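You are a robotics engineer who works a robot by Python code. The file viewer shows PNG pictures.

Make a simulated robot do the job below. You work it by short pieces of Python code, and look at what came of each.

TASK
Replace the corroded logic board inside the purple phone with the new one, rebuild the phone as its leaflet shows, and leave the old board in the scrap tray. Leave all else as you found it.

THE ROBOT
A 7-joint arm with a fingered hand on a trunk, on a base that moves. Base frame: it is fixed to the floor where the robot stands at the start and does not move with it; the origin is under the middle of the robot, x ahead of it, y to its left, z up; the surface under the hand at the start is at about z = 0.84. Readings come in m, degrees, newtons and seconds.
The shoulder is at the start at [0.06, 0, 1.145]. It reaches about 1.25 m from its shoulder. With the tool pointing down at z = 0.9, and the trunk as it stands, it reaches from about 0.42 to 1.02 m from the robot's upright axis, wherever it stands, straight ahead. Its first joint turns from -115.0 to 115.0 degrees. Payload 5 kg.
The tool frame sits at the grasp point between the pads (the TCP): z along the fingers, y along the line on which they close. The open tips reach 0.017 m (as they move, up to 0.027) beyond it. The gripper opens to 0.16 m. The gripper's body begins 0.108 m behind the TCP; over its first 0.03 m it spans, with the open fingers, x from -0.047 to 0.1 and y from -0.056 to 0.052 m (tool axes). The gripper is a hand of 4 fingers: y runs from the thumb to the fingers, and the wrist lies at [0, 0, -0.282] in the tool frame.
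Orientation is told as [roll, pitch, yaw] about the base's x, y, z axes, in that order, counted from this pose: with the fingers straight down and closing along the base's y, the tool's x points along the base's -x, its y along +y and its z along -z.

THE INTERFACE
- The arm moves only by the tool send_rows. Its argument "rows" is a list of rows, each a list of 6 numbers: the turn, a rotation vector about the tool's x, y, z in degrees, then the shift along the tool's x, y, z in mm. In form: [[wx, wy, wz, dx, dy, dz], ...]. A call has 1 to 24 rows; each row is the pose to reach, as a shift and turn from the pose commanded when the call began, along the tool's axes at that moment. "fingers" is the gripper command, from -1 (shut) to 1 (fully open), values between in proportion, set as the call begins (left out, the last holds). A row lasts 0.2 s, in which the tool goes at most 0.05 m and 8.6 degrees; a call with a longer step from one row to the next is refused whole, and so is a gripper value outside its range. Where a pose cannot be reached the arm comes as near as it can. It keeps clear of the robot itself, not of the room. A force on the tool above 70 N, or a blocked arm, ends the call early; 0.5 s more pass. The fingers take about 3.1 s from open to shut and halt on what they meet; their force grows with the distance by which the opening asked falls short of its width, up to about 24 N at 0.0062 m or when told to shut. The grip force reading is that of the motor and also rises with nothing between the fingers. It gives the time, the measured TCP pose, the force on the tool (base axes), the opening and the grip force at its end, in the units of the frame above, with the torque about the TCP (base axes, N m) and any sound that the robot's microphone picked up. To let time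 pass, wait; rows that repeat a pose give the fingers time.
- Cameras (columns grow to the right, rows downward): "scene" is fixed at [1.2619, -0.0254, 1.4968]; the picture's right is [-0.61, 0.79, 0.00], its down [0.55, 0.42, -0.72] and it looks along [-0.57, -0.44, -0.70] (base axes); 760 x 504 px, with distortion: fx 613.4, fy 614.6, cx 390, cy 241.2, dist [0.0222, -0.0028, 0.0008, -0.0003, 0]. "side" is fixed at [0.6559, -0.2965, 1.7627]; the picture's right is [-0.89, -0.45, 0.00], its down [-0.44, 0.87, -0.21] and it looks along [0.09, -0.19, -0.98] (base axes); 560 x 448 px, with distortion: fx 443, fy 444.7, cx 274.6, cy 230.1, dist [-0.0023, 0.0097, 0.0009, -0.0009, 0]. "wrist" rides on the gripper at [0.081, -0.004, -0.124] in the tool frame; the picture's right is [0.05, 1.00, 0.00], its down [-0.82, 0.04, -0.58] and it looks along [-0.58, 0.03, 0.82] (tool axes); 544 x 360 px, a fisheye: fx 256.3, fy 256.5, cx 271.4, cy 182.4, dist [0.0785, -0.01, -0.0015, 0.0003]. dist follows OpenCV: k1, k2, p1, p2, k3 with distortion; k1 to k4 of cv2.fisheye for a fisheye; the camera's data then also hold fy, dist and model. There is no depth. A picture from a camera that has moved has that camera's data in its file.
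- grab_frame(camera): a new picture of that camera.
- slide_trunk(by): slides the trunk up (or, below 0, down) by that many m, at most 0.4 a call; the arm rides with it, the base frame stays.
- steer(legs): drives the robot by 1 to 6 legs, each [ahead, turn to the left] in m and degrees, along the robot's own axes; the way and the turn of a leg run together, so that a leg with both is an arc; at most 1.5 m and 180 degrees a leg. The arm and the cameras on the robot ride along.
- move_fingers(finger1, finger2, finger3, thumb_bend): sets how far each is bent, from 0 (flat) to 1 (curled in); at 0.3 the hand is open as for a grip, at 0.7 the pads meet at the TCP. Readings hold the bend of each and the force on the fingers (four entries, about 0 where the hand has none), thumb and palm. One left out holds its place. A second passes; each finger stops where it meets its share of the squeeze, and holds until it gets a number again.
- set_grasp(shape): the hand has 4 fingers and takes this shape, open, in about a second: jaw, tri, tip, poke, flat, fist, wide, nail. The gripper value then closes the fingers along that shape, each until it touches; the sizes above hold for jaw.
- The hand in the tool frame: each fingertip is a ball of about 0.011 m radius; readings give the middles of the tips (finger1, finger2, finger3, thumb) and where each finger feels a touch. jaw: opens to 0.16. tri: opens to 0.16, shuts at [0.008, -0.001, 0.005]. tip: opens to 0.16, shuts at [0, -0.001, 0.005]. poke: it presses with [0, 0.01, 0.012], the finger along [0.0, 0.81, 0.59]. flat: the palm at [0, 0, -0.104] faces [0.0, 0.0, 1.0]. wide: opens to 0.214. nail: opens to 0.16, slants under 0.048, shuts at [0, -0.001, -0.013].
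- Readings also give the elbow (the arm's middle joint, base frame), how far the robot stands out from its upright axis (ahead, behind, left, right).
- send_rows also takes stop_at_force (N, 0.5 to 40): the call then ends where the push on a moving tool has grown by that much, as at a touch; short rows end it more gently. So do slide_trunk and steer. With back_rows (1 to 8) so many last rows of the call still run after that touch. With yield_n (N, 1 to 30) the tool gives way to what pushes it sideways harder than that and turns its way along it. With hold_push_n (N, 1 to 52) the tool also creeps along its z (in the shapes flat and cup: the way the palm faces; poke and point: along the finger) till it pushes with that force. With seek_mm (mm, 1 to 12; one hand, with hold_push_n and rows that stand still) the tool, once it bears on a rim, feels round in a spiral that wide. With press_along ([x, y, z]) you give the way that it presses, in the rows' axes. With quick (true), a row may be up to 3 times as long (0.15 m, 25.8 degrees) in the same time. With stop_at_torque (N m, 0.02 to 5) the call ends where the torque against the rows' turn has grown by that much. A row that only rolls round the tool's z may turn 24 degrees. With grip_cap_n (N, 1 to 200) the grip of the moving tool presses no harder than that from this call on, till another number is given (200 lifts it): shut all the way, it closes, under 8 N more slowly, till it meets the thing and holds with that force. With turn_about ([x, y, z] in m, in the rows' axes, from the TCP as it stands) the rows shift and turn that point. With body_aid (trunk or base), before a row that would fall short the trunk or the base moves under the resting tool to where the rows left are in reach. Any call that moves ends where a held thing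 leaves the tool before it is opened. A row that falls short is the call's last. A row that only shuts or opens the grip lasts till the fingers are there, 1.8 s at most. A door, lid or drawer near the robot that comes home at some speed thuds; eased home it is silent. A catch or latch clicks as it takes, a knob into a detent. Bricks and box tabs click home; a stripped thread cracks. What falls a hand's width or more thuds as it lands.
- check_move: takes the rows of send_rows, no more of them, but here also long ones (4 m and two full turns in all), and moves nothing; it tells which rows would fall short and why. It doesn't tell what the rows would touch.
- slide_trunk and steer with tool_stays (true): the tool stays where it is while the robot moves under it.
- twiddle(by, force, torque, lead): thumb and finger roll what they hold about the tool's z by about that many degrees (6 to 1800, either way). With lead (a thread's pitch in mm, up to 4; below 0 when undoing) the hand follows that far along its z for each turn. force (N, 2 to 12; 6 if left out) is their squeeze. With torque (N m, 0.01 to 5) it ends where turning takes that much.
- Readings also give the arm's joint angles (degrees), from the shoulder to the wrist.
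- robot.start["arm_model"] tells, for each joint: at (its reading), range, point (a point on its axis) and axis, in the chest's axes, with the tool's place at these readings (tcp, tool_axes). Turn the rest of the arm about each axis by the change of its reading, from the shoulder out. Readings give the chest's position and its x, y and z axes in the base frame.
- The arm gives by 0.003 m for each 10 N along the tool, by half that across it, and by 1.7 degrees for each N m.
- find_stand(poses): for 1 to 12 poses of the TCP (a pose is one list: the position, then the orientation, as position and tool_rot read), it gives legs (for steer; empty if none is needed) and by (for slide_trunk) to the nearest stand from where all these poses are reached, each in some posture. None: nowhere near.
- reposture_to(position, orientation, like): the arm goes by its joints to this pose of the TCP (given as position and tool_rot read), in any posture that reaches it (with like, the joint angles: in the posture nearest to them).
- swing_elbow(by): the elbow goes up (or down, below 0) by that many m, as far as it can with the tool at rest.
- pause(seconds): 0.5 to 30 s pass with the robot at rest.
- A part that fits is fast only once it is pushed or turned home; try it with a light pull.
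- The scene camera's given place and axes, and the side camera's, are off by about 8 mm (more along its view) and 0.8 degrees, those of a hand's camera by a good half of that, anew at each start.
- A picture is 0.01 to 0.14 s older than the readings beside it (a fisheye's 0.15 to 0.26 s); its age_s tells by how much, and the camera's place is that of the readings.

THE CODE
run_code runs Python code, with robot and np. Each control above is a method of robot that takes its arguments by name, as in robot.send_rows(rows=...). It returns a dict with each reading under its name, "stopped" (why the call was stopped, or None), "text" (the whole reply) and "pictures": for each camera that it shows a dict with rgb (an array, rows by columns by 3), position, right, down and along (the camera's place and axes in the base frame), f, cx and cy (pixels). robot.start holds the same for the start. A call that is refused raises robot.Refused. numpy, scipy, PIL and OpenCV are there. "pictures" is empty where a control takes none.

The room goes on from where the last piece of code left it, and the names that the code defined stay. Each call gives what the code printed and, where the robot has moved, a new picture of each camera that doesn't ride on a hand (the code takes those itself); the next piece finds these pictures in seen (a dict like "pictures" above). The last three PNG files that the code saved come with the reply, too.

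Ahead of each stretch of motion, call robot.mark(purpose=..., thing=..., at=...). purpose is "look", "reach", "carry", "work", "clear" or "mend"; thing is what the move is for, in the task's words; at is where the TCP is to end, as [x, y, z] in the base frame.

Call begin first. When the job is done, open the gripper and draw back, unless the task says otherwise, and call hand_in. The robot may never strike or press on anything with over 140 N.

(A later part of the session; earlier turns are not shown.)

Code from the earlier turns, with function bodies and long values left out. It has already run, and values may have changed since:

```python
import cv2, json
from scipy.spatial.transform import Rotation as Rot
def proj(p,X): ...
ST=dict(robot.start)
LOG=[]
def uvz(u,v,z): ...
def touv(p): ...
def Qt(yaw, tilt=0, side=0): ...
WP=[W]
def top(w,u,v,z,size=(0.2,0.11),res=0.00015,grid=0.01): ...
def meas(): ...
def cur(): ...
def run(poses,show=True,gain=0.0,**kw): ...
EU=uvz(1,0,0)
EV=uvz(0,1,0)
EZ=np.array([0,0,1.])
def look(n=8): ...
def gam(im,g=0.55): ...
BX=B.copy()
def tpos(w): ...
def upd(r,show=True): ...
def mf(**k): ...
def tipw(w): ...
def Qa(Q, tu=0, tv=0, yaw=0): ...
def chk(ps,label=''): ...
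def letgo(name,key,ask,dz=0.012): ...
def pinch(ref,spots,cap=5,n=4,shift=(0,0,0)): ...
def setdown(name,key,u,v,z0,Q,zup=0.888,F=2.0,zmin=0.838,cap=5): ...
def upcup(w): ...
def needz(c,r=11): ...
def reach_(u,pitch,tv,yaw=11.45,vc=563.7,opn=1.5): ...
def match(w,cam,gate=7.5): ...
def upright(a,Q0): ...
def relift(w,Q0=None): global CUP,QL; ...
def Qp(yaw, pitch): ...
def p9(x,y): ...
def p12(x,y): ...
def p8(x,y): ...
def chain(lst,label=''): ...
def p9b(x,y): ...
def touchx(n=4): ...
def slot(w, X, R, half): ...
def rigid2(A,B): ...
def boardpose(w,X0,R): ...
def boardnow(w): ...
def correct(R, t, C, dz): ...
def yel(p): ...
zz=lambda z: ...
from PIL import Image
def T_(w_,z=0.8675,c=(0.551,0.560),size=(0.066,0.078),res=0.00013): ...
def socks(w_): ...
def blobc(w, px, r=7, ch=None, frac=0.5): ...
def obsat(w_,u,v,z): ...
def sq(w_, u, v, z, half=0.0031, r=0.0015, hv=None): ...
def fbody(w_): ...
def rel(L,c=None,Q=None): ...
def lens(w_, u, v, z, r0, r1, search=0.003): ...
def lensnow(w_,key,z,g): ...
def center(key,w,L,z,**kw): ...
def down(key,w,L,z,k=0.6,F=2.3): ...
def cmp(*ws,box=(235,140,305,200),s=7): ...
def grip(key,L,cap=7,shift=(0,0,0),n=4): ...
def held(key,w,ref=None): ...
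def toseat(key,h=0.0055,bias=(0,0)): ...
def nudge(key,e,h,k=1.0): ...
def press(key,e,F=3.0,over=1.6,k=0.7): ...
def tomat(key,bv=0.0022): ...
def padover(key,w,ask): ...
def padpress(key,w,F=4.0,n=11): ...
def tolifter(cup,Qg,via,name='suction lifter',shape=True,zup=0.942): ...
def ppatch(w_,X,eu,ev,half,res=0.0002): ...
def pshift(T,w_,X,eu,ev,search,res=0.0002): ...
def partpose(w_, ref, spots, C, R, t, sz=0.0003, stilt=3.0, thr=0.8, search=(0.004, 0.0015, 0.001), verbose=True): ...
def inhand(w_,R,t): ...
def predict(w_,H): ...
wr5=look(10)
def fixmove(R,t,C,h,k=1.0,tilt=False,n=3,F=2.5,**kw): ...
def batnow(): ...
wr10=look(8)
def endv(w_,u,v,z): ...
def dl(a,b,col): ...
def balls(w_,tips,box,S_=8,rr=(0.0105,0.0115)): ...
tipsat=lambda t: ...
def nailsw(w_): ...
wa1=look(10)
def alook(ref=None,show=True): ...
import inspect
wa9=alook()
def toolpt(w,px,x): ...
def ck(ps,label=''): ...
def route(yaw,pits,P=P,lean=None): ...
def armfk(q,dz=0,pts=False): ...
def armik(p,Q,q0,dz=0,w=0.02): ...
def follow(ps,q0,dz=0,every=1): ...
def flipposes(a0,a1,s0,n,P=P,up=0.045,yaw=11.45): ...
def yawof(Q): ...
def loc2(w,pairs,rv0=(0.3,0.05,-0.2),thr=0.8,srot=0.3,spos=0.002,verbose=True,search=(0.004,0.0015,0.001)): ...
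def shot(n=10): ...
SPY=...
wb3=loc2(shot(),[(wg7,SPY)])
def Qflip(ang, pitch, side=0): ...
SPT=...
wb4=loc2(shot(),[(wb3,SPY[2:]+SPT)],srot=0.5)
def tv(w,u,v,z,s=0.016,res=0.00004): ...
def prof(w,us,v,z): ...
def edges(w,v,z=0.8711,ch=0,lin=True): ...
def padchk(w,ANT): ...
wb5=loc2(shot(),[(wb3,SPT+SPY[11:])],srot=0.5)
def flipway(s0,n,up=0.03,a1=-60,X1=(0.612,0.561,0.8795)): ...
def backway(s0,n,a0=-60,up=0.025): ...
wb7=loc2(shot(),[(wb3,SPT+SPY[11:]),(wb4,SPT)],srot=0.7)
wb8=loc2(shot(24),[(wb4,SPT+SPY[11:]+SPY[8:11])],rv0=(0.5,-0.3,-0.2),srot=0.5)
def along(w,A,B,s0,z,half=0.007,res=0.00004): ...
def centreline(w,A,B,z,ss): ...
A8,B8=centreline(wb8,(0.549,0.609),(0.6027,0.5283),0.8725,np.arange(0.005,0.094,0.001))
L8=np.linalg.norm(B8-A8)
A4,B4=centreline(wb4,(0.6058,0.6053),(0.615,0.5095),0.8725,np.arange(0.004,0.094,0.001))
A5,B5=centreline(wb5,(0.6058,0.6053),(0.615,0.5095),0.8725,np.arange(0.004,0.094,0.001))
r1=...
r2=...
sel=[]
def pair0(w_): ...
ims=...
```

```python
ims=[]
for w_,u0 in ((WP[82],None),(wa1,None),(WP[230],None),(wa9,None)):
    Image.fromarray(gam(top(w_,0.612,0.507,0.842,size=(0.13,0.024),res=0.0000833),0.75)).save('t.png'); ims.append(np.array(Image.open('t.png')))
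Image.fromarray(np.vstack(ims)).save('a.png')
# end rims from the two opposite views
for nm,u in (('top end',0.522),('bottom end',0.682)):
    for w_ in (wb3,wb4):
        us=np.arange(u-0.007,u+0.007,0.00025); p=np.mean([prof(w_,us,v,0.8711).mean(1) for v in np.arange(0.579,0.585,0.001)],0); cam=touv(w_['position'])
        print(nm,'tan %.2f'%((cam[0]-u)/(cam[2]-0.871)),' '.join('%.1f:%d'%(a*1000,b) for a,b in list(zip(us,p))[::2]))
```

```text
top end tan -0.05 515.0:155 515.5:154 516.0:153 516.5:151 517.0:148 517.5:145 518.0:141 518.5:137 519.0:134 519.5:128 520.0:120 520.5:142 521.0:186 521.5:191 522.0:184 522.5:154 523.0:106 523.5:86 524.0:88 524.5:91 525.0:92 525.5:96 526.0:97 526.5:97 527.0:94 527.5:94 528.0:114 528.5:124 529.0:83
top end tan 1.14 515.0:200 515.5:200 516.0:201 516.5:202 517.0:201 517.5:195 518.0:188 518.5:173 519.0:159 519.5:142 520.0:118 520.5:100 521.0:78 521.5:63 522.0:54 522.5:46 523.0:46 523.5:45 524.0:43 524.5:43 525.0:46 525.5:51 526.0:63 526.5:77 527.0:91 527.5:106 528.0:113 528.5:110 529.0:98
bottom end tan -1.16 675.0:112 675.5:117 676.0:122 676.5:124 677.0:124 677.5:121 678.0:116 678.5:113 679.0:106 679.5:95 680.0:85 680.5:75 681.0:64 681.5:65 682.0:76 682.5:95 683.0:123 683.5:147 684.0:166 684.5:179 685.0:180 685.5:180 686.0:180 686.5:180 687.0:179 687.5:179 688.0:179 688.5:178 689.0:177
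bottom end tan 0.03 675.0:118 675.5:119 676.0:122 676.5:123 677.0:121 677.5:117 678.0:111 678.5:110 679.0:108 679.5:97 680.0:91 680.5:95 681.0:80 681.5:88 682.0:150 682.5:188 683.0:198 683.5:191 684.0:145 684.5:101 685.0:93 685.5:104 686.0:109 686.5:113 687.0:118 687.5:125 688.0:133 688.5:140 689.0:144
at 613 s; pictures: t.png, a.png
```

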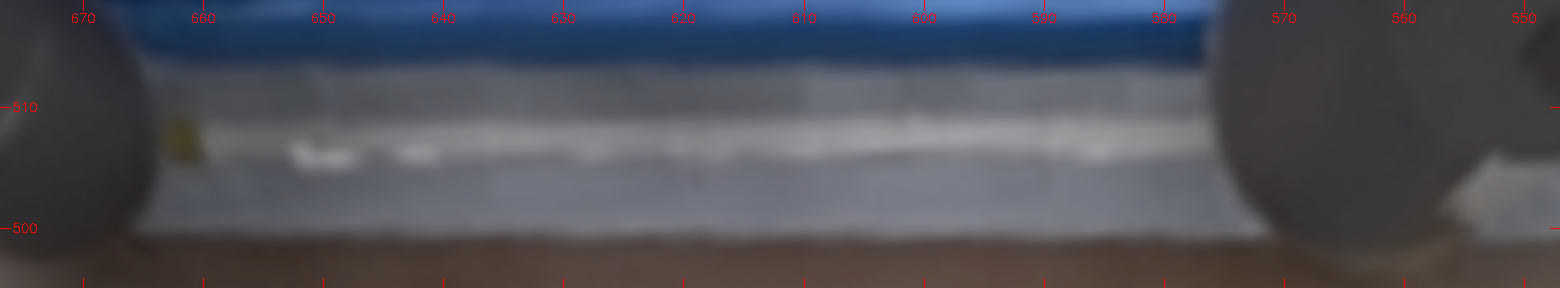

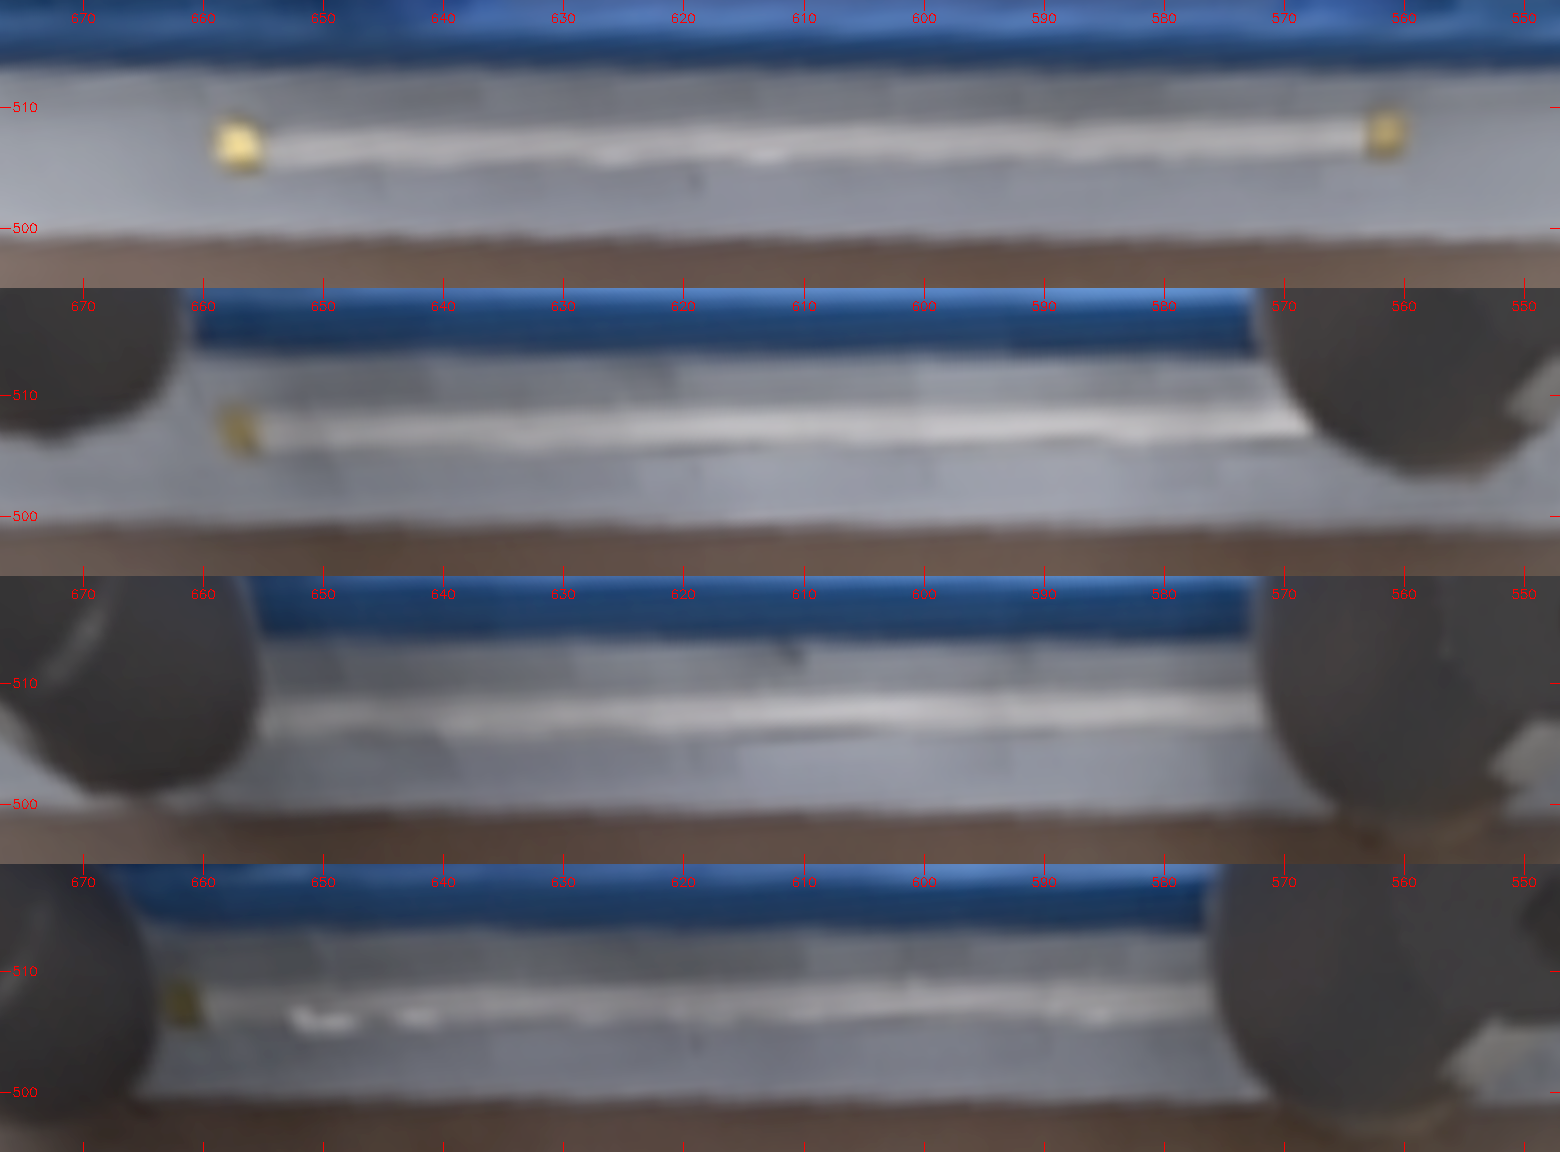

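```python
for L_ in LOG:
    if L_['shape']=='nail' and any(abs(L_['clock']-t)<0.06 for t in (463.6,486.8,510.5,527.9,500.0,518.8,535.3,218.8,258.0,480.0)): print(L_['clock'],'w',L_['width'],L_['fingertips'][1],L_['fingertips'][3],L_['touch'][1],L_['touch'][3])
for L_ in LOG:
    if L_['shape']=='tip' and L_['width']<0.022: print(L_['clock'],'w',L_['width'],L_['fingertips'][1][1:],L_['fingertips'][3][1:],L_['finger_force'],end=' | ') if int(L_['clock'])%7==0 else None
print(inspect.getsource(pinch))
base=[(cur()[0]+EZ*0.03,Qp(10,45)),(uvz(0.59,0.565,0.9),Qp(30,20)),(uvz(0.5766,0.569,0.88),Qt(50)),(uvz(0.5766,0.569,0.87),Qt(67.7)),(uvz(0.556,0.562,0.875),Qt(40)),(uvz(0.5365,0.555,0.87),Qt(11.45))]
PF=uvz(0.496,0.555,0.878)
for tu in (0,8,15,25):
    seq=[10,20,30,38,30,20,10,0,-10,-20,-28,-35,-20,0]
    ps=base+[(PF,Qa(Qa(Qt(11.45),-tu*0,0)@Rot.from_euler('y',tu,degrees=True).as_matrix(),0,a)) for a in seq]+[(uvz(0.53,0.555,0.9),Qt(a)) for a in (-20,-50,-78.5)]
    ck(ps,f'pitch {tu}')
print(touv(Qa(Qt(11.45),0,38)[:,2]),touv(Qa(Qt(11.45),0,38)[:,1]))
```

```text
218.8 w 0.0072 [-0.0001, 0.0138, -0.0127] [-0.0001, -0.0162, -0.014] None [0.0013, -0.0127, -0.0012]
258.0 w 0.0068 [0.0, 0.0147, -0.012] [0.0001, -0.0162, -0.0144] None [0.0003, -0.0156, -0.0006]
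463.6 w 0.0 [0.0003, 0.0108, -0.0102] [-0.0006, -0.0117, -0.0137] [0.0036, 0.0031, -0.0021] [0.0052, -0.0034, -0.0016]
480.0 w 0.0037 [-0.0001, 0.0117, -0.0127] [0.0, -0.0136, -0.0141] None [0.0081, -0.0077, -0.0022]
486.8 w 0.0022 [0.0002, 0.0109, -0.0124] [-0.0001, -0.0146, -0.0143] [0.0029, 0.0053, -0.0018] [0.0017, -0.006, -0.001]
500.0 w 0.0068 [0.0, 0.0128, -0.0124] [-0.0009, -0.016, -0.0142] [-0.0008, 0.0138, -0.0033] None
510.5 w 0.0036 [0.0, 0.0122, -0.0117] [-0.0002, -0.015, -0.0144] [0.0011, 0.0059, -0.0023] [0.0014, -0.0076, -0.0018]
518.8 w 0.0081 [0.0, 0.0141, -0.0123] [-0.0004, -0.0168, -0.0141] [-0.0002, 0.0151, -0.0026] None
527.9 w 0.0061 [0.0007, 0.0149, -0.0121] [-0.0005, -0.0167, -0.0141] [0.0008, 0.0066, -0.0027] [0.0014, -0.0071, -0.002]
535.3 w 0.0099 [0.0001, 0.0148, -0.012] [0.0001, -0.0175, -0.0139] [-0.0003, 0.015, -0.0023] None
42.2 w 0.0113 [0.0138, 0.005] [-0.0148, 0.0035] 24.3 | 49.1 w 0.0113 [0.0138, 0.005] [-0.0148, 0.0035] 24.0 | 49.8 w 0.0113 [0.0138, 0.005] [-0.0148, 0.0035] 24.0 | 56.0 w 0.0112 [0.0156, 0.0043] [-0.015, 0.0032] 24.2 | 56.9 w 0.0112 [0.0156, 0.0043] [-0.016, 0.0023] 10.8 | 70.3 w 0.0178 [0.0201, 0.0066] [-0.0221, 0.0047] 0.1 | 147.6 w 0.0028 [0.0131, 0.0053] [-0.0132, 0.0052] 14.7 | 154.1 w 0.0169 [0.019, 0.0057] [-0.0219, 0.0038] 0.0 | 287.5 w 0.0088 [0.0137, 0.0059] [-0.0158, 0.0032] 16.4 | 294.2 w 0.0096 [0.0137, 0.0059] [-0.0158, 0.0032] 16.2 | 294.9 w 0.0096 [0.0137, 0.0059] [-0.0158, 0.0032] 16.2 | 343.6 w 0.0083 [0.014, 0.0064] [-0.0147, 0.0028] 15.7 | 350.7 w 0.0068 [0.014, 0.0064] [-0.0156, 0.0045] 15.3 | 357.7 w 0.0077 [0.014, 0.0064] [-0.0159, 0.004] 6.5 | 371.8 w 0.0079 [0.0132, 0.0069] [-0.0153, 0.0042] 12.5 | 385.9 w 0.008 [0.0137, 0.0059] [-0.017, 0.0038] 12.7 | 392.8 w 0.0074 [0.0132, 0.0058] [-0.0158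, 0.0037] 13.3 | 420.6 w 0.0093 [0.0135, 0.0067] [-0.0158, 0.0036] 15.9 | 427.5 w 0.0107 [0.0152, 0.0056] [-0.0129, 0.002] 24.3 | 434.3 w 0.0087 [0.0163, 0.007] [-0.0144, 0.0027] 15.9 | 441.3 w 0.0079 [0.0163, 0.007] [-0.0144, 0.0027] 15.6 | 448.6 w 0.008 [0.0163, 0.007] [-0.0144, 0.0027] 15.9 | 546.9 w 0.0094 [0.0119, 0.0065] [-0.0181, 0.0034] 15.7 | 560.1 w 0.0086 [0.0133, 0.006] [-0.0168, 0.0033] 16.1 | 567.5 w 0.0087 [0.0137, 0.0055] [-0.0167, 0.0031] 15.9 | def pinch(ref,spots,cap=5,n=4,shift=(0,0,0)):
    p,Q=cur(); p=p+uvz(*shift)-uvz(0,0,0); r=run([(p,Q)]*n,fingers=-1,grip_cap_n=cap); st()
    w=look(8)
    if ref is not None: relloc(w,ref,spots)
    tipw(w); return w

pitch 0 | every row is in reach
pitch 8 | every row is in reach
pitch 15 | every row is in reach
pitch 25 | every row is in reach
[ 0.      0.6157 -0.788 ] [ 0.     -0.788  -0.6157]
at 613 s; pictures: scene, side
```

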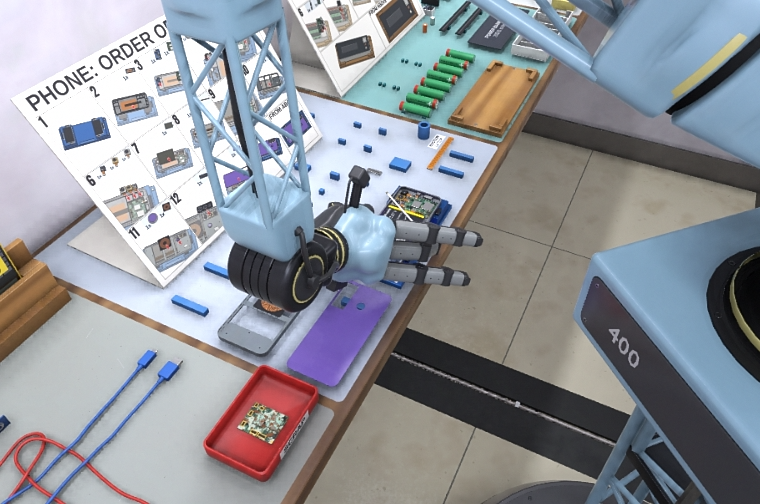

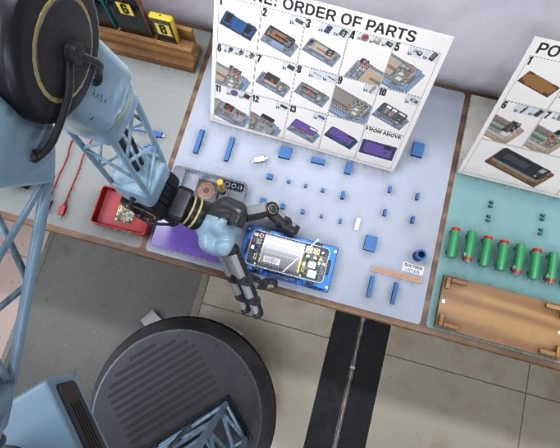

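```python
for nm,px,xs in [('thumb MCP wt3',(141.7,212.3),(0.016,0.02,0.024)),('thumb MCP .63',(60+193/3,100+340/3),(0.02,)),('thumb MCP .3',(60+137/3,100+360/3),(0.02,)),('thumb DIP wt3',(214,176),(0.013,0.015)),('f2 DIP wt3',(331.7,177.3),(0.010,0.012)),('f2 PIP wt3',(60+970/3,100+383/3),(0.011,0.013))]:
    print(nm,[toolpt(wa9,px,x).round(1) for x in xs])
print([ (i,(np.array(b)*1000).round(0).tolist()) for i,b in enumerate(BX)][:40])
ims=[gam(top(w_,0.6,0.62,z,size=(0.2,0.06),res=0.000125),0.7) for w_,z in ((wr5,0.868),(wr10,0.868))]
Image.fromarray(np.vstack(ims)).save('a.png')
Image.fromarray(gam(wr10['rgb'],0.7)).crop((100,120,450,330)).resize((1400,840),Image.LANCZOS).save('b.png')
```

```text
thumb MCP wt3 [array([ 16. , -51.8, -55.4]), array([ 20. , -49. , -59.6]), array([ 24. , -46.1, -63.8])]
thumb MCP .63 [array([ 20. , -55.7, -60.9])]
thumb MCP .3 [array([ 20. , -61.6, -65.2])]
thumb DIP wt3 [array([ 13. , -28.5, -23.9]), array([ 15. , -27.8, -26.9])]
f2 DIP wt3 [array([ 10. ,  30.4, -16. ]), array([ 12. ,  29.4, -19.1])]
f2 PIP wt3 [array([ 11. ,  45.6, -53.4]), array([ 13. ,  44.2, -55.4])]
[(0, [857.0, 761.0, 10.0, 57.0, 7.0]), (1, [787.0, 761.0, 10.0, 56.0, 7.0]), (2, [386.0, 866.0, 24.0, 32.0, 9.0]), (3, [665.0, 786.0, 26.0, 26.0, 9.0]), (4, [591.0, 785.0, 29.0, 12.0, 9.0]), (5, [523.0, 786.0, 15.0, 26.0, 8.0]), (6, [873.0, 655.0, 10.0, 52.0, 11.0]), (7, [747.0, 646.0, 10.0, 37.0, 12.0]), (8, [858.0, 548.0, 11.0, 56.0, 7.0]), (9, [758.0, 548.0, 11.0, 56.0, 7.0]), (10, [442.0, 636.0, 25.0, 31.0, 8.0]), (11, [422.0, 547.0, 9.0, 44.0, 8.0]), (12, [372.0, 547.0, 9.0, 43.0, 8.0]), (13, [426.0, 761.0, 7.0, 12.0, 9.0]), (14, [366.0, 761.0, 7.0, 12.0, 9.0]), (15, [427.0, 708.0, 6.0, 12.0, 11.0]), (16, [366.0, 708.0, 7.0, 12.0, 11.0]), (17, [684.0, 722.0, 14.0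, 10.0, 8.0]), (18, [642.0, 722.0, 8.0, 6.0, 8.0]), (19, [604.0, 722.0, 6.0, 6.0, 8.0]), (20, [566.0, 722.0, 7.0, 7.0, 8.0]), (21, [522.0, 722.0, 7.0, 15.0, 11.0]), (22, [684.0, 666.0, 13.0, 12.0, 7.0]), (23, [640.0, 666.0, 10.0, 10.0, 8.0]), (24, [596.0, 665.0, 8.0, 8.0, 8.0]), (25, [555.0, 666.0, 7.0, 6.0, 8.0]), (26, [514.0, 666.0, 6.0, 8.0, 8.0])]
at 613 s; pictures: a.png, b.png
```

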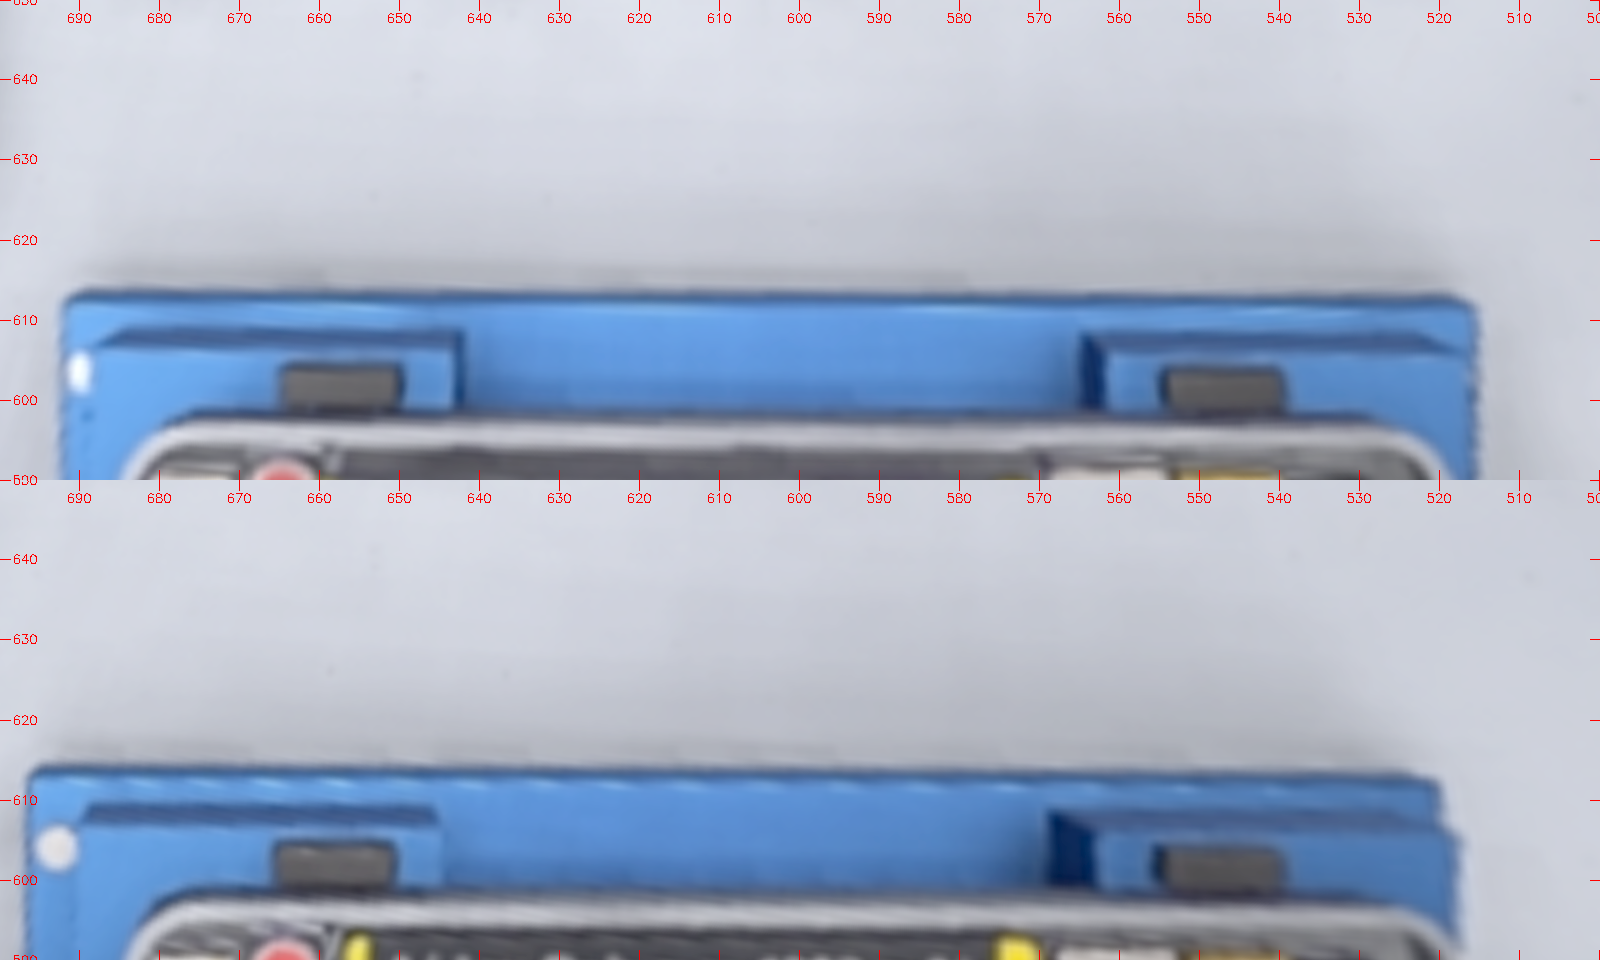

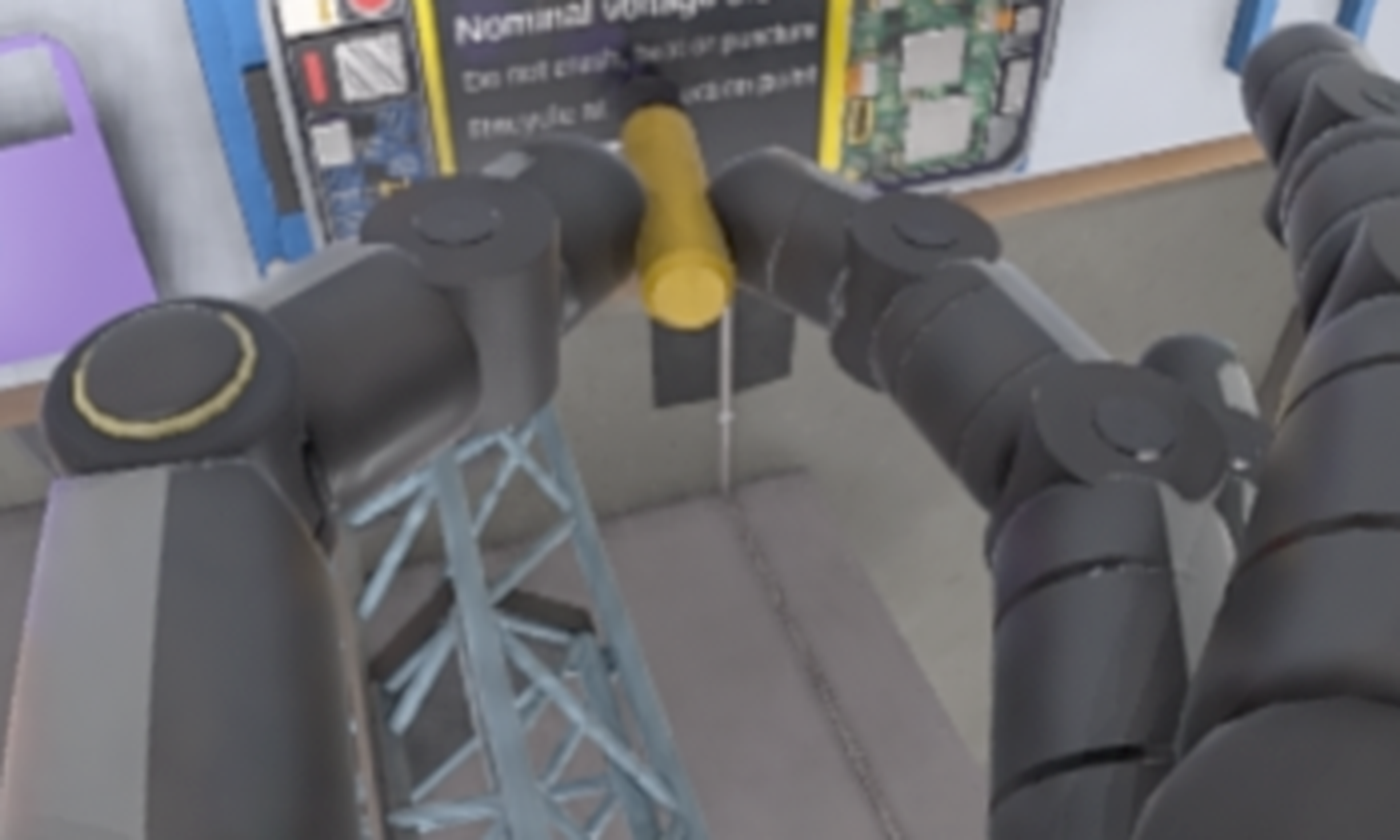

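```python
qn=np.array(ST['joint angles']); pf,Qf=armfk(qn); pm,Qm=meas(); print('fk err',(pf-pm).round(4),Rot.from_matrix(Qf@Qm.T).as_rotvec(degrees=True).round(2))
dfk=pf-pm
Q101=Qt(101.45)
def Qroll(a,p=0,yaw=101.45):
    # a>0: the hand leans toward +u; p>0: it leans toward +v
    return Qa(Qa(Qt(yaw),0,-p),-a,0)
print(touv(-Qroll(38,8)[:,2]).round(2),touv(Q101[:,1]).round(2))
qh,e=armik(uvz(0.555,0.613,0.92)+dfk,Q101,[90,47,20,120,-55,25,110]); print(qh.round(0),e)
q=qh
for a in (0,-15,-30,-40,-20,0,20,40,20,0):
    q,e=armik(uvz(0.6,0.62,0.878)+dfk,Qroll(a,5),q); print(a,q.round(0),round(e,1))
for y in (131,161,191,161,131,101):
    q,e=armik(uvz(0.6,0.565,0.89)+dfk,Qt(y),q); print('yaw',y,q.round(0),round(e,1))
q0,_=armik(pm+dfk+EZ*0.045,Qp(8,50),qn); print(q0.round(0))
HP_=np.array([[0,0.06,0.018],[0,-0.06,0.018],[0.03,0.124,-0.004],[-0.03,0.124,-0.004],[0.103,0,-0.124],[-0.066,0,-0.11]])
for f in np.linspace(0,1,11):
    p,Q=armfk(q0+(qh-q0)*f); p=p-dfk; print(round(f,1),(touv(p)*1000).round(0),touv(-Q[:,2]).round(2),round(yawof(Q)),'lowest',((p+HP_@Q.T)[:,2].min()*1000).round(0))
```

```text
fk err [0.012  0.0088 0.0043] [-0.68  0.88 -0.08]
[0.61 0.14 0.78] [-1.  0.  0.]
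[103.  47.  31. 115. -45.  32.  97.] 0.005355349036661663
0 [ 95.  51.  28. 113. -46.  34. 103.] 0.0
-15 [108.  59.  40. 107. -37.  42.  86.] 0.0
-30 [111.  63.  38. 100. -18.  50.  65.] 0.0
-40 [111.  67.  36.  95.  -7.  57.  55.] 0.0
-20 [101.  56.  28. 105. -14.  41.  66.] 0.0
0 [ 81.  48.  11. 113. -23.  27.  83.] 0.0
20 [ 50.  48. -16. 118. -29.  17. 104.] 0.0
40 [ 23.  61. -37. 119. -28.  15. 120.] 0.0
20 [ 49.  49. -17. 118. -26.  17. 102.] 0.0
0 [ 78.  47.   7. 113. -16.  26.  78.] 0.0
yaw 131 [ 87.  43.  13. 123. -30.  17.  58.] 0.0
yaw 161 [ 92.  44.  19. 123. -41.  19.  38.] 0.0
yaw 191 [ 97.  46.  25. 123. -51.  22.  16.] 0.0
yaw 161 [ 92.  44.  18. 123. -40.  19.  36.] 0.0
yaw 131 [ 87.  43.  12. 123. -28.  17.  56.] 0.0
yaw 101 [ 82.  42.   7. 123. -15.  15.  74.] 0.0
[ 54.  49.   5. 130.  90. -53.  88.]
0.0 [616. 558. 921.] [0.76 0.05 0.64] 8 lowest 900.0
0.1 [630. 617. 893.] [ 0.64 -0.12  0.76] 15 lowest 869.0
0.2 [651. 665. 877.] [ 0.49 -0.26  0.84] 22 lowest 848.0
0.3 [675. 700. 871.] [ 0.31 -0.35  0.88] 31 lowest 837.0
0.4 [697. 721. 873.] [ 0.15 -0.4   0.91] 41 lowest 835.0
0.5 [710. 726. 879.] [-0.   -0.39  0.92] 52 lowest 838.0
0.6 [712. 718. 886.] [-0.11 -0.35  0.93] 63 lowest 847.0
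0.7 [699. 699. 893.] [-0.17 -0.27  0.95] 74 lowest 858.0
0.8 [668. 673. 900.] [-0.17 -0.18  0.97] 84 lowest 870.0
0.9 [620. 643. 908.] [-0.11 -0.09  0.99] 93 lowest 883.0
1.0 [555. 613. 920.] [ 0. -0.  1.] 101 lowest 902.0
at 613 s; pictures: none, as the robot has not moved
```

```python
def leanQ(yaw,au,av):
    # hand axis leaning by au toward +u and av toward +v (degrees), least turn from upright
    a=np.hypot(au,av)
    if a<1e-9: return Qt(yaw)
    d=(EU*au+EV*av)/a; return Rot.from_rotvec(np.cross(EZ,d)*np.radians(a)).as_matrix()@Qt(yaw)
from scipy.interpolate import PchipInterpolator as PCH
def transit(n,s0,ov,ymid):
    p0,Q0=cur(); X0=touv(p0)
    K=np.array([0,0.15,0.5,0.75,1.0])
    au=PCH([0,0.5,0.75,1],[61.7,0,-ov,0]); av=PCH([0,0.5,0.75,1],[5.7,-s0,-s0*0.6,0]); yw=PCH([0,0.5,1],[6.15,ymid,101.45])
    X=PCH(K,np.array([X0,X0+[0,0,0.022],[0.6,0.575,0.93],[0.575,0.598,0.925],[0.5535,0.613,0.905]]))
    out=[]
    for i in range(1,n+1):
        f=i/n; out.append((uvz(*X(f)),leanQ(float(yw(f)),float(au(f)),float(av(f)))))
    return out
print(Rot.from_matrix(leanQ(6.15,61.7,5.7)@cur()[1].T).as_rotvec(degrees=True).round(1))
tests=[(uvz(0.605,0.617,0.885),Q101),(uvz(0.6,0.617,0.878),Qroll(-20,5)),(uvz(0.6,0.617,0.876),Qroll(-40,5)),(uvz(0.6,0.628,0.878),Qroll(0,5)),(uvz(0.6,0.628,0.878),Qroll(40,5)),(uvz(0.6,0.628,0.9),Qroll(0,0)),(uvz(0.6,0.58,0.9),Qt(146)),(uvz(0.6,0.565,0.89),Qt(191.45))]
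for s0 in (8,14,20):
    for ov in (5,12,20):
        ck(transit(16,s0,ov,45)+tests,f's0={s0} ov={ov}')
```

```text
[-0.8  0.1  1. ]
s0=8 ov=5 | every row is in reach
s0=8 ov=12 | every row is in reach
s0=8 ov=20 | every row is in reach
s0=14 ov=5 | every row is in reach
s0=14 ov=12 | every row is in reach
s0=14 ov=20 | every row is in reach
s0=20 ov=5 | every row is in reach
s0=20 ov=12 | every row is in reach
s0=20 ov=20 | every row is in reach
at 613 s; pictures: scene, side
```

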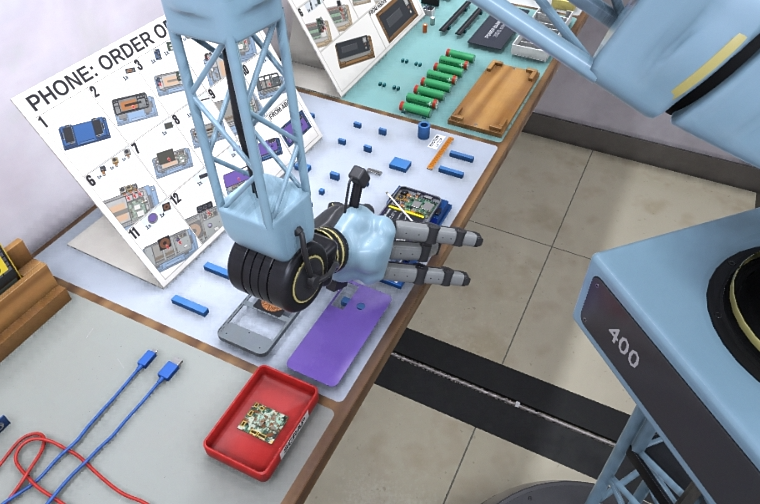

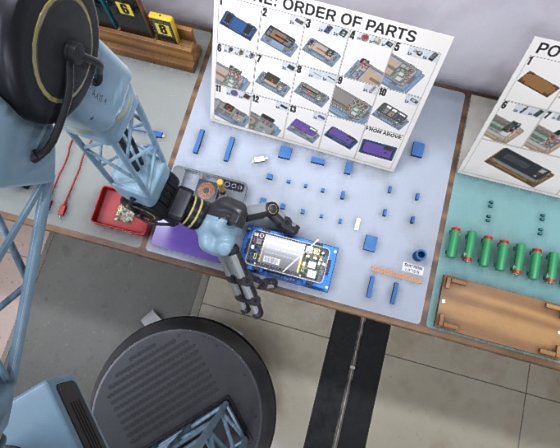

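```python
ps=transit(21,11,8,45); ps+=[ps[-1]]
print([round(float(np.degrees(np.linalg.norm(Rot.from_matrix(a[1].T@b[1]).as_rotvec()))),1) for a,b in zip([cur()]+ps,ps)])
print([int(((p+HP_@Q.T)[:,2]*1000).min()) for p,Q in ps])
ps[0]=(ps[0][0],Rot.from_rotvec(0.6*Rot.from_matrix(ps[0][1]@cur()[1].T).as_rotvec()).as_matrix()@cur()[1])
r=chk(ps)
```

```text
[9.3, 8.7, 8.3, 7.8, 7.3, 6.8, 6.3, 5.8, 5.4, 5.0, 4.8, 4.9, 5.1, 5.2, 5.3, 5.4, 5.6, 5.9, 6.2, 6.5, 6.9, 0.0]
[862, 872, 881, 886, 890, 894, 897, 900, 902, 903, 902, 901, 900, 898, 897, 896, 895, 893, 891, 889, 887, 887]
 every row is in reach
at 613 s; pictures: scene, side
```

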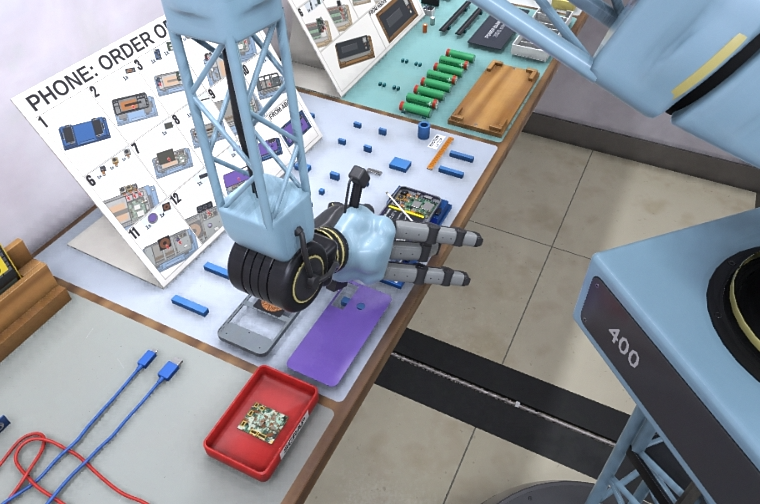

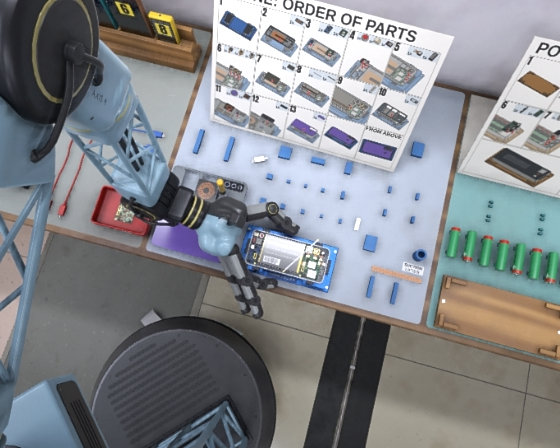

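```python
def retime(dense,astep=7.5,step=0.03,ease=0.5,nmin=3):
    allp=[cur()]+list(dense)
    c=np.r_[0,np.cumsum([max(np.degrees(np.linalg.norm(Rot.from_matrix(a[1].T@b[1]).as_rotvec()))/astep,np.linalg.norm(a[0]-b[0])/step) for a,b in zip(allp,allp[1:])])]
    n=max(nmin,int(np.ceil(c[-1]*(1+ease)))); t=np.arange(1,n+1)/n; f=t-ease*np.sin(2*np.pi*t)/(2*np.pi); out=[]
    for x in f*c[-1]:
        k=min(np.searchsorted(c,x,'left'),len(allp)-1); k=max(k,1); g=(x-c[k-1])/max(c[k]-c[k-1],1e-12); a,b=allp[k-1],allp[k]
        out.append((a[0]+(b[0]-a[0])*g,Rot.from_rotvec(g*Rot.from_matrix(b[1]@a[1].T).as_rotvec()).as_matrix()@a[1]))
    return out
ps=retime(transit(200,11,8,45),astep=8.2,ease=0.35); print(len(ps)); ps+=[ps[-1]]*(len(ps)<24); r=chk(ps)
assert 'every row' in r['text']
robot.mark(purpose='mend',thing='antenna',at=list(ps[-1][0]))
run(ps); print(ST['joint angles'])
mf(finger1=0.62,finger2=0.665,finger3=0.95,thumb_bend=0.645); print(ST['fingertips'])
wb9=loc2(shot(),[(wb4,SPT+SPY[11:]),(wb3,SPY[2:11])],rv0=(0,0,0),srot=0.5); tipw(wb9)
Image.fromarray(gam(wb9['rgb'],0.7)).resize((1360,900),Image.LANCZOS).save('full.png')
```

```text
22
 every row is in reach
t 618.0 cup [553.2 613.4 906. ] rot [-0.1, 0.2, 101.6] Fuv [1.2 0.3 0.1] T [0.05, 0.01, 0.01] w 0.1703 stop None
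   meas-cmd [-0.3  0.4  1. ]
[69.2, 43.7, -9.9, 115.3, 18.7, 22.1, 42.0]
t 619.2 cup [553.4 613.4 906.1] rot [-0.1, 0.2, 101.5] Fuv [ 0.5 -0.2 -0.8] T [-0.01, 0.02, -0.04] w 0.1014 stop None
   >> mean force: [0.08, -0.01, -0.12]
   tips [0.0003, 0.0278, 0.0066] [-0.0001, -0.0255, 0.0035] touch None ff [0.0, 0.1, 0.1, 0.0, 0.0, 0.0] 0.0 bend [0.31, 0.61, 0.31, 0.63] idle [0.0304, 0.0875, 0.0099]
[[0.0304, 0.0875, 0.0099], [0.0003, 0.0278, 0.0066], [-0.0299, 0.0879, 0.0099], [-0.0001, -0.0255, 0.0035]]
  loc2 n=6 rms 1.21 tcp [554.65 615.62 904.75] vis-cmd [ 1.15  2.62 -0.25] [ 0.55  0.5  -0.2 ]
    ball centres: finger [526.8 615.8 898.3] thumb [580.1 615.6 901.1]
at 619 s; pictures: scene, side, full.png
```

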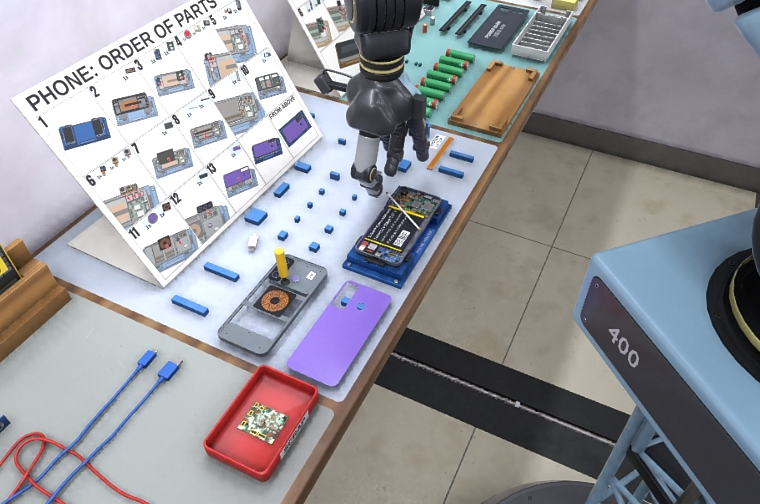

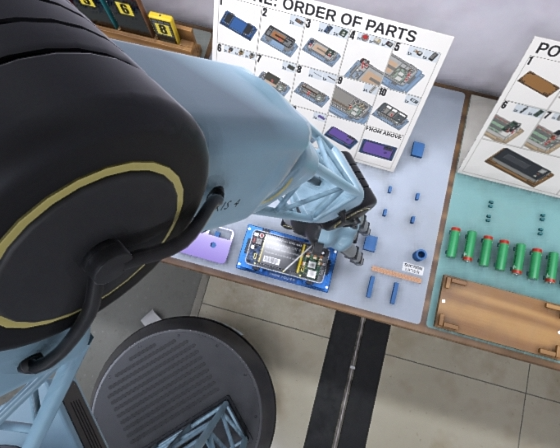

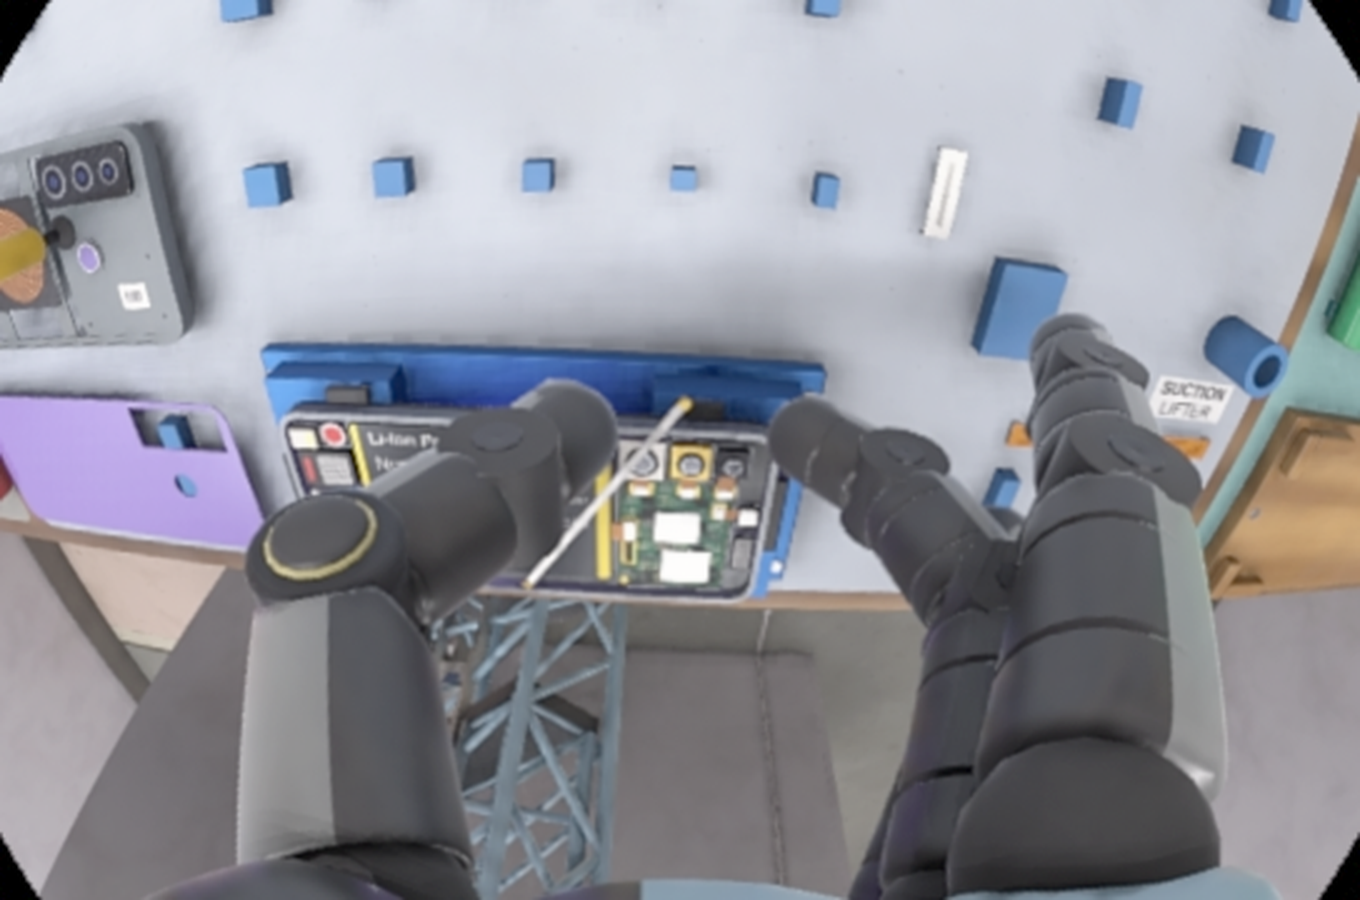

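```python
upd(robot.pause(seconds=2.2)); print(ST['fingertips'],ST['bend'],ST['finger forces'])
wb9=look(12); tipw(wb9)
Image.fromarray(gam(wb9['rgb'],0.7)).resize((1360,900),Image.LANCZOS).save('full.png')
Image.fromarray(gam(top(wb9,0.585,0.575,0.8725,size=(0.16,0.11),res=0.000125),0.8)).save('a.png')
```

```text
t 621.4 cup [553.4 613.4 906.1] rot [-0.1, 0.2, 101.5] Fuv [-0.7  0.3  0.4] T [0.01, 0.01, 0.01] w 0.0589 stop None
   >> mean force: [0.1, 0.02, -0.02]
[[0.0304, 0.0417, 0.0131], [-0.0003, 0.0184, 0.0059], [-0.0297, 0.0001, 0.0073], [-0.0001, -0.0255, 0.0035]] [0.53, 0.66, 0.73, 0.64] [0.0, 0.0, 0.0, 0.1, 0.0, 0.0]
  loc n=7+0 rms 0.94 cmd [553.5 613.  905. ] vis-cmd [1.37 2.2  0.91] [-0.2   0.04  0.07]
    ball centres: finger [536.5 614.9 900. ] thumb [580.4 615.1 902.4]
at 621 s; pictures: scene, side, full.png, a.png
```

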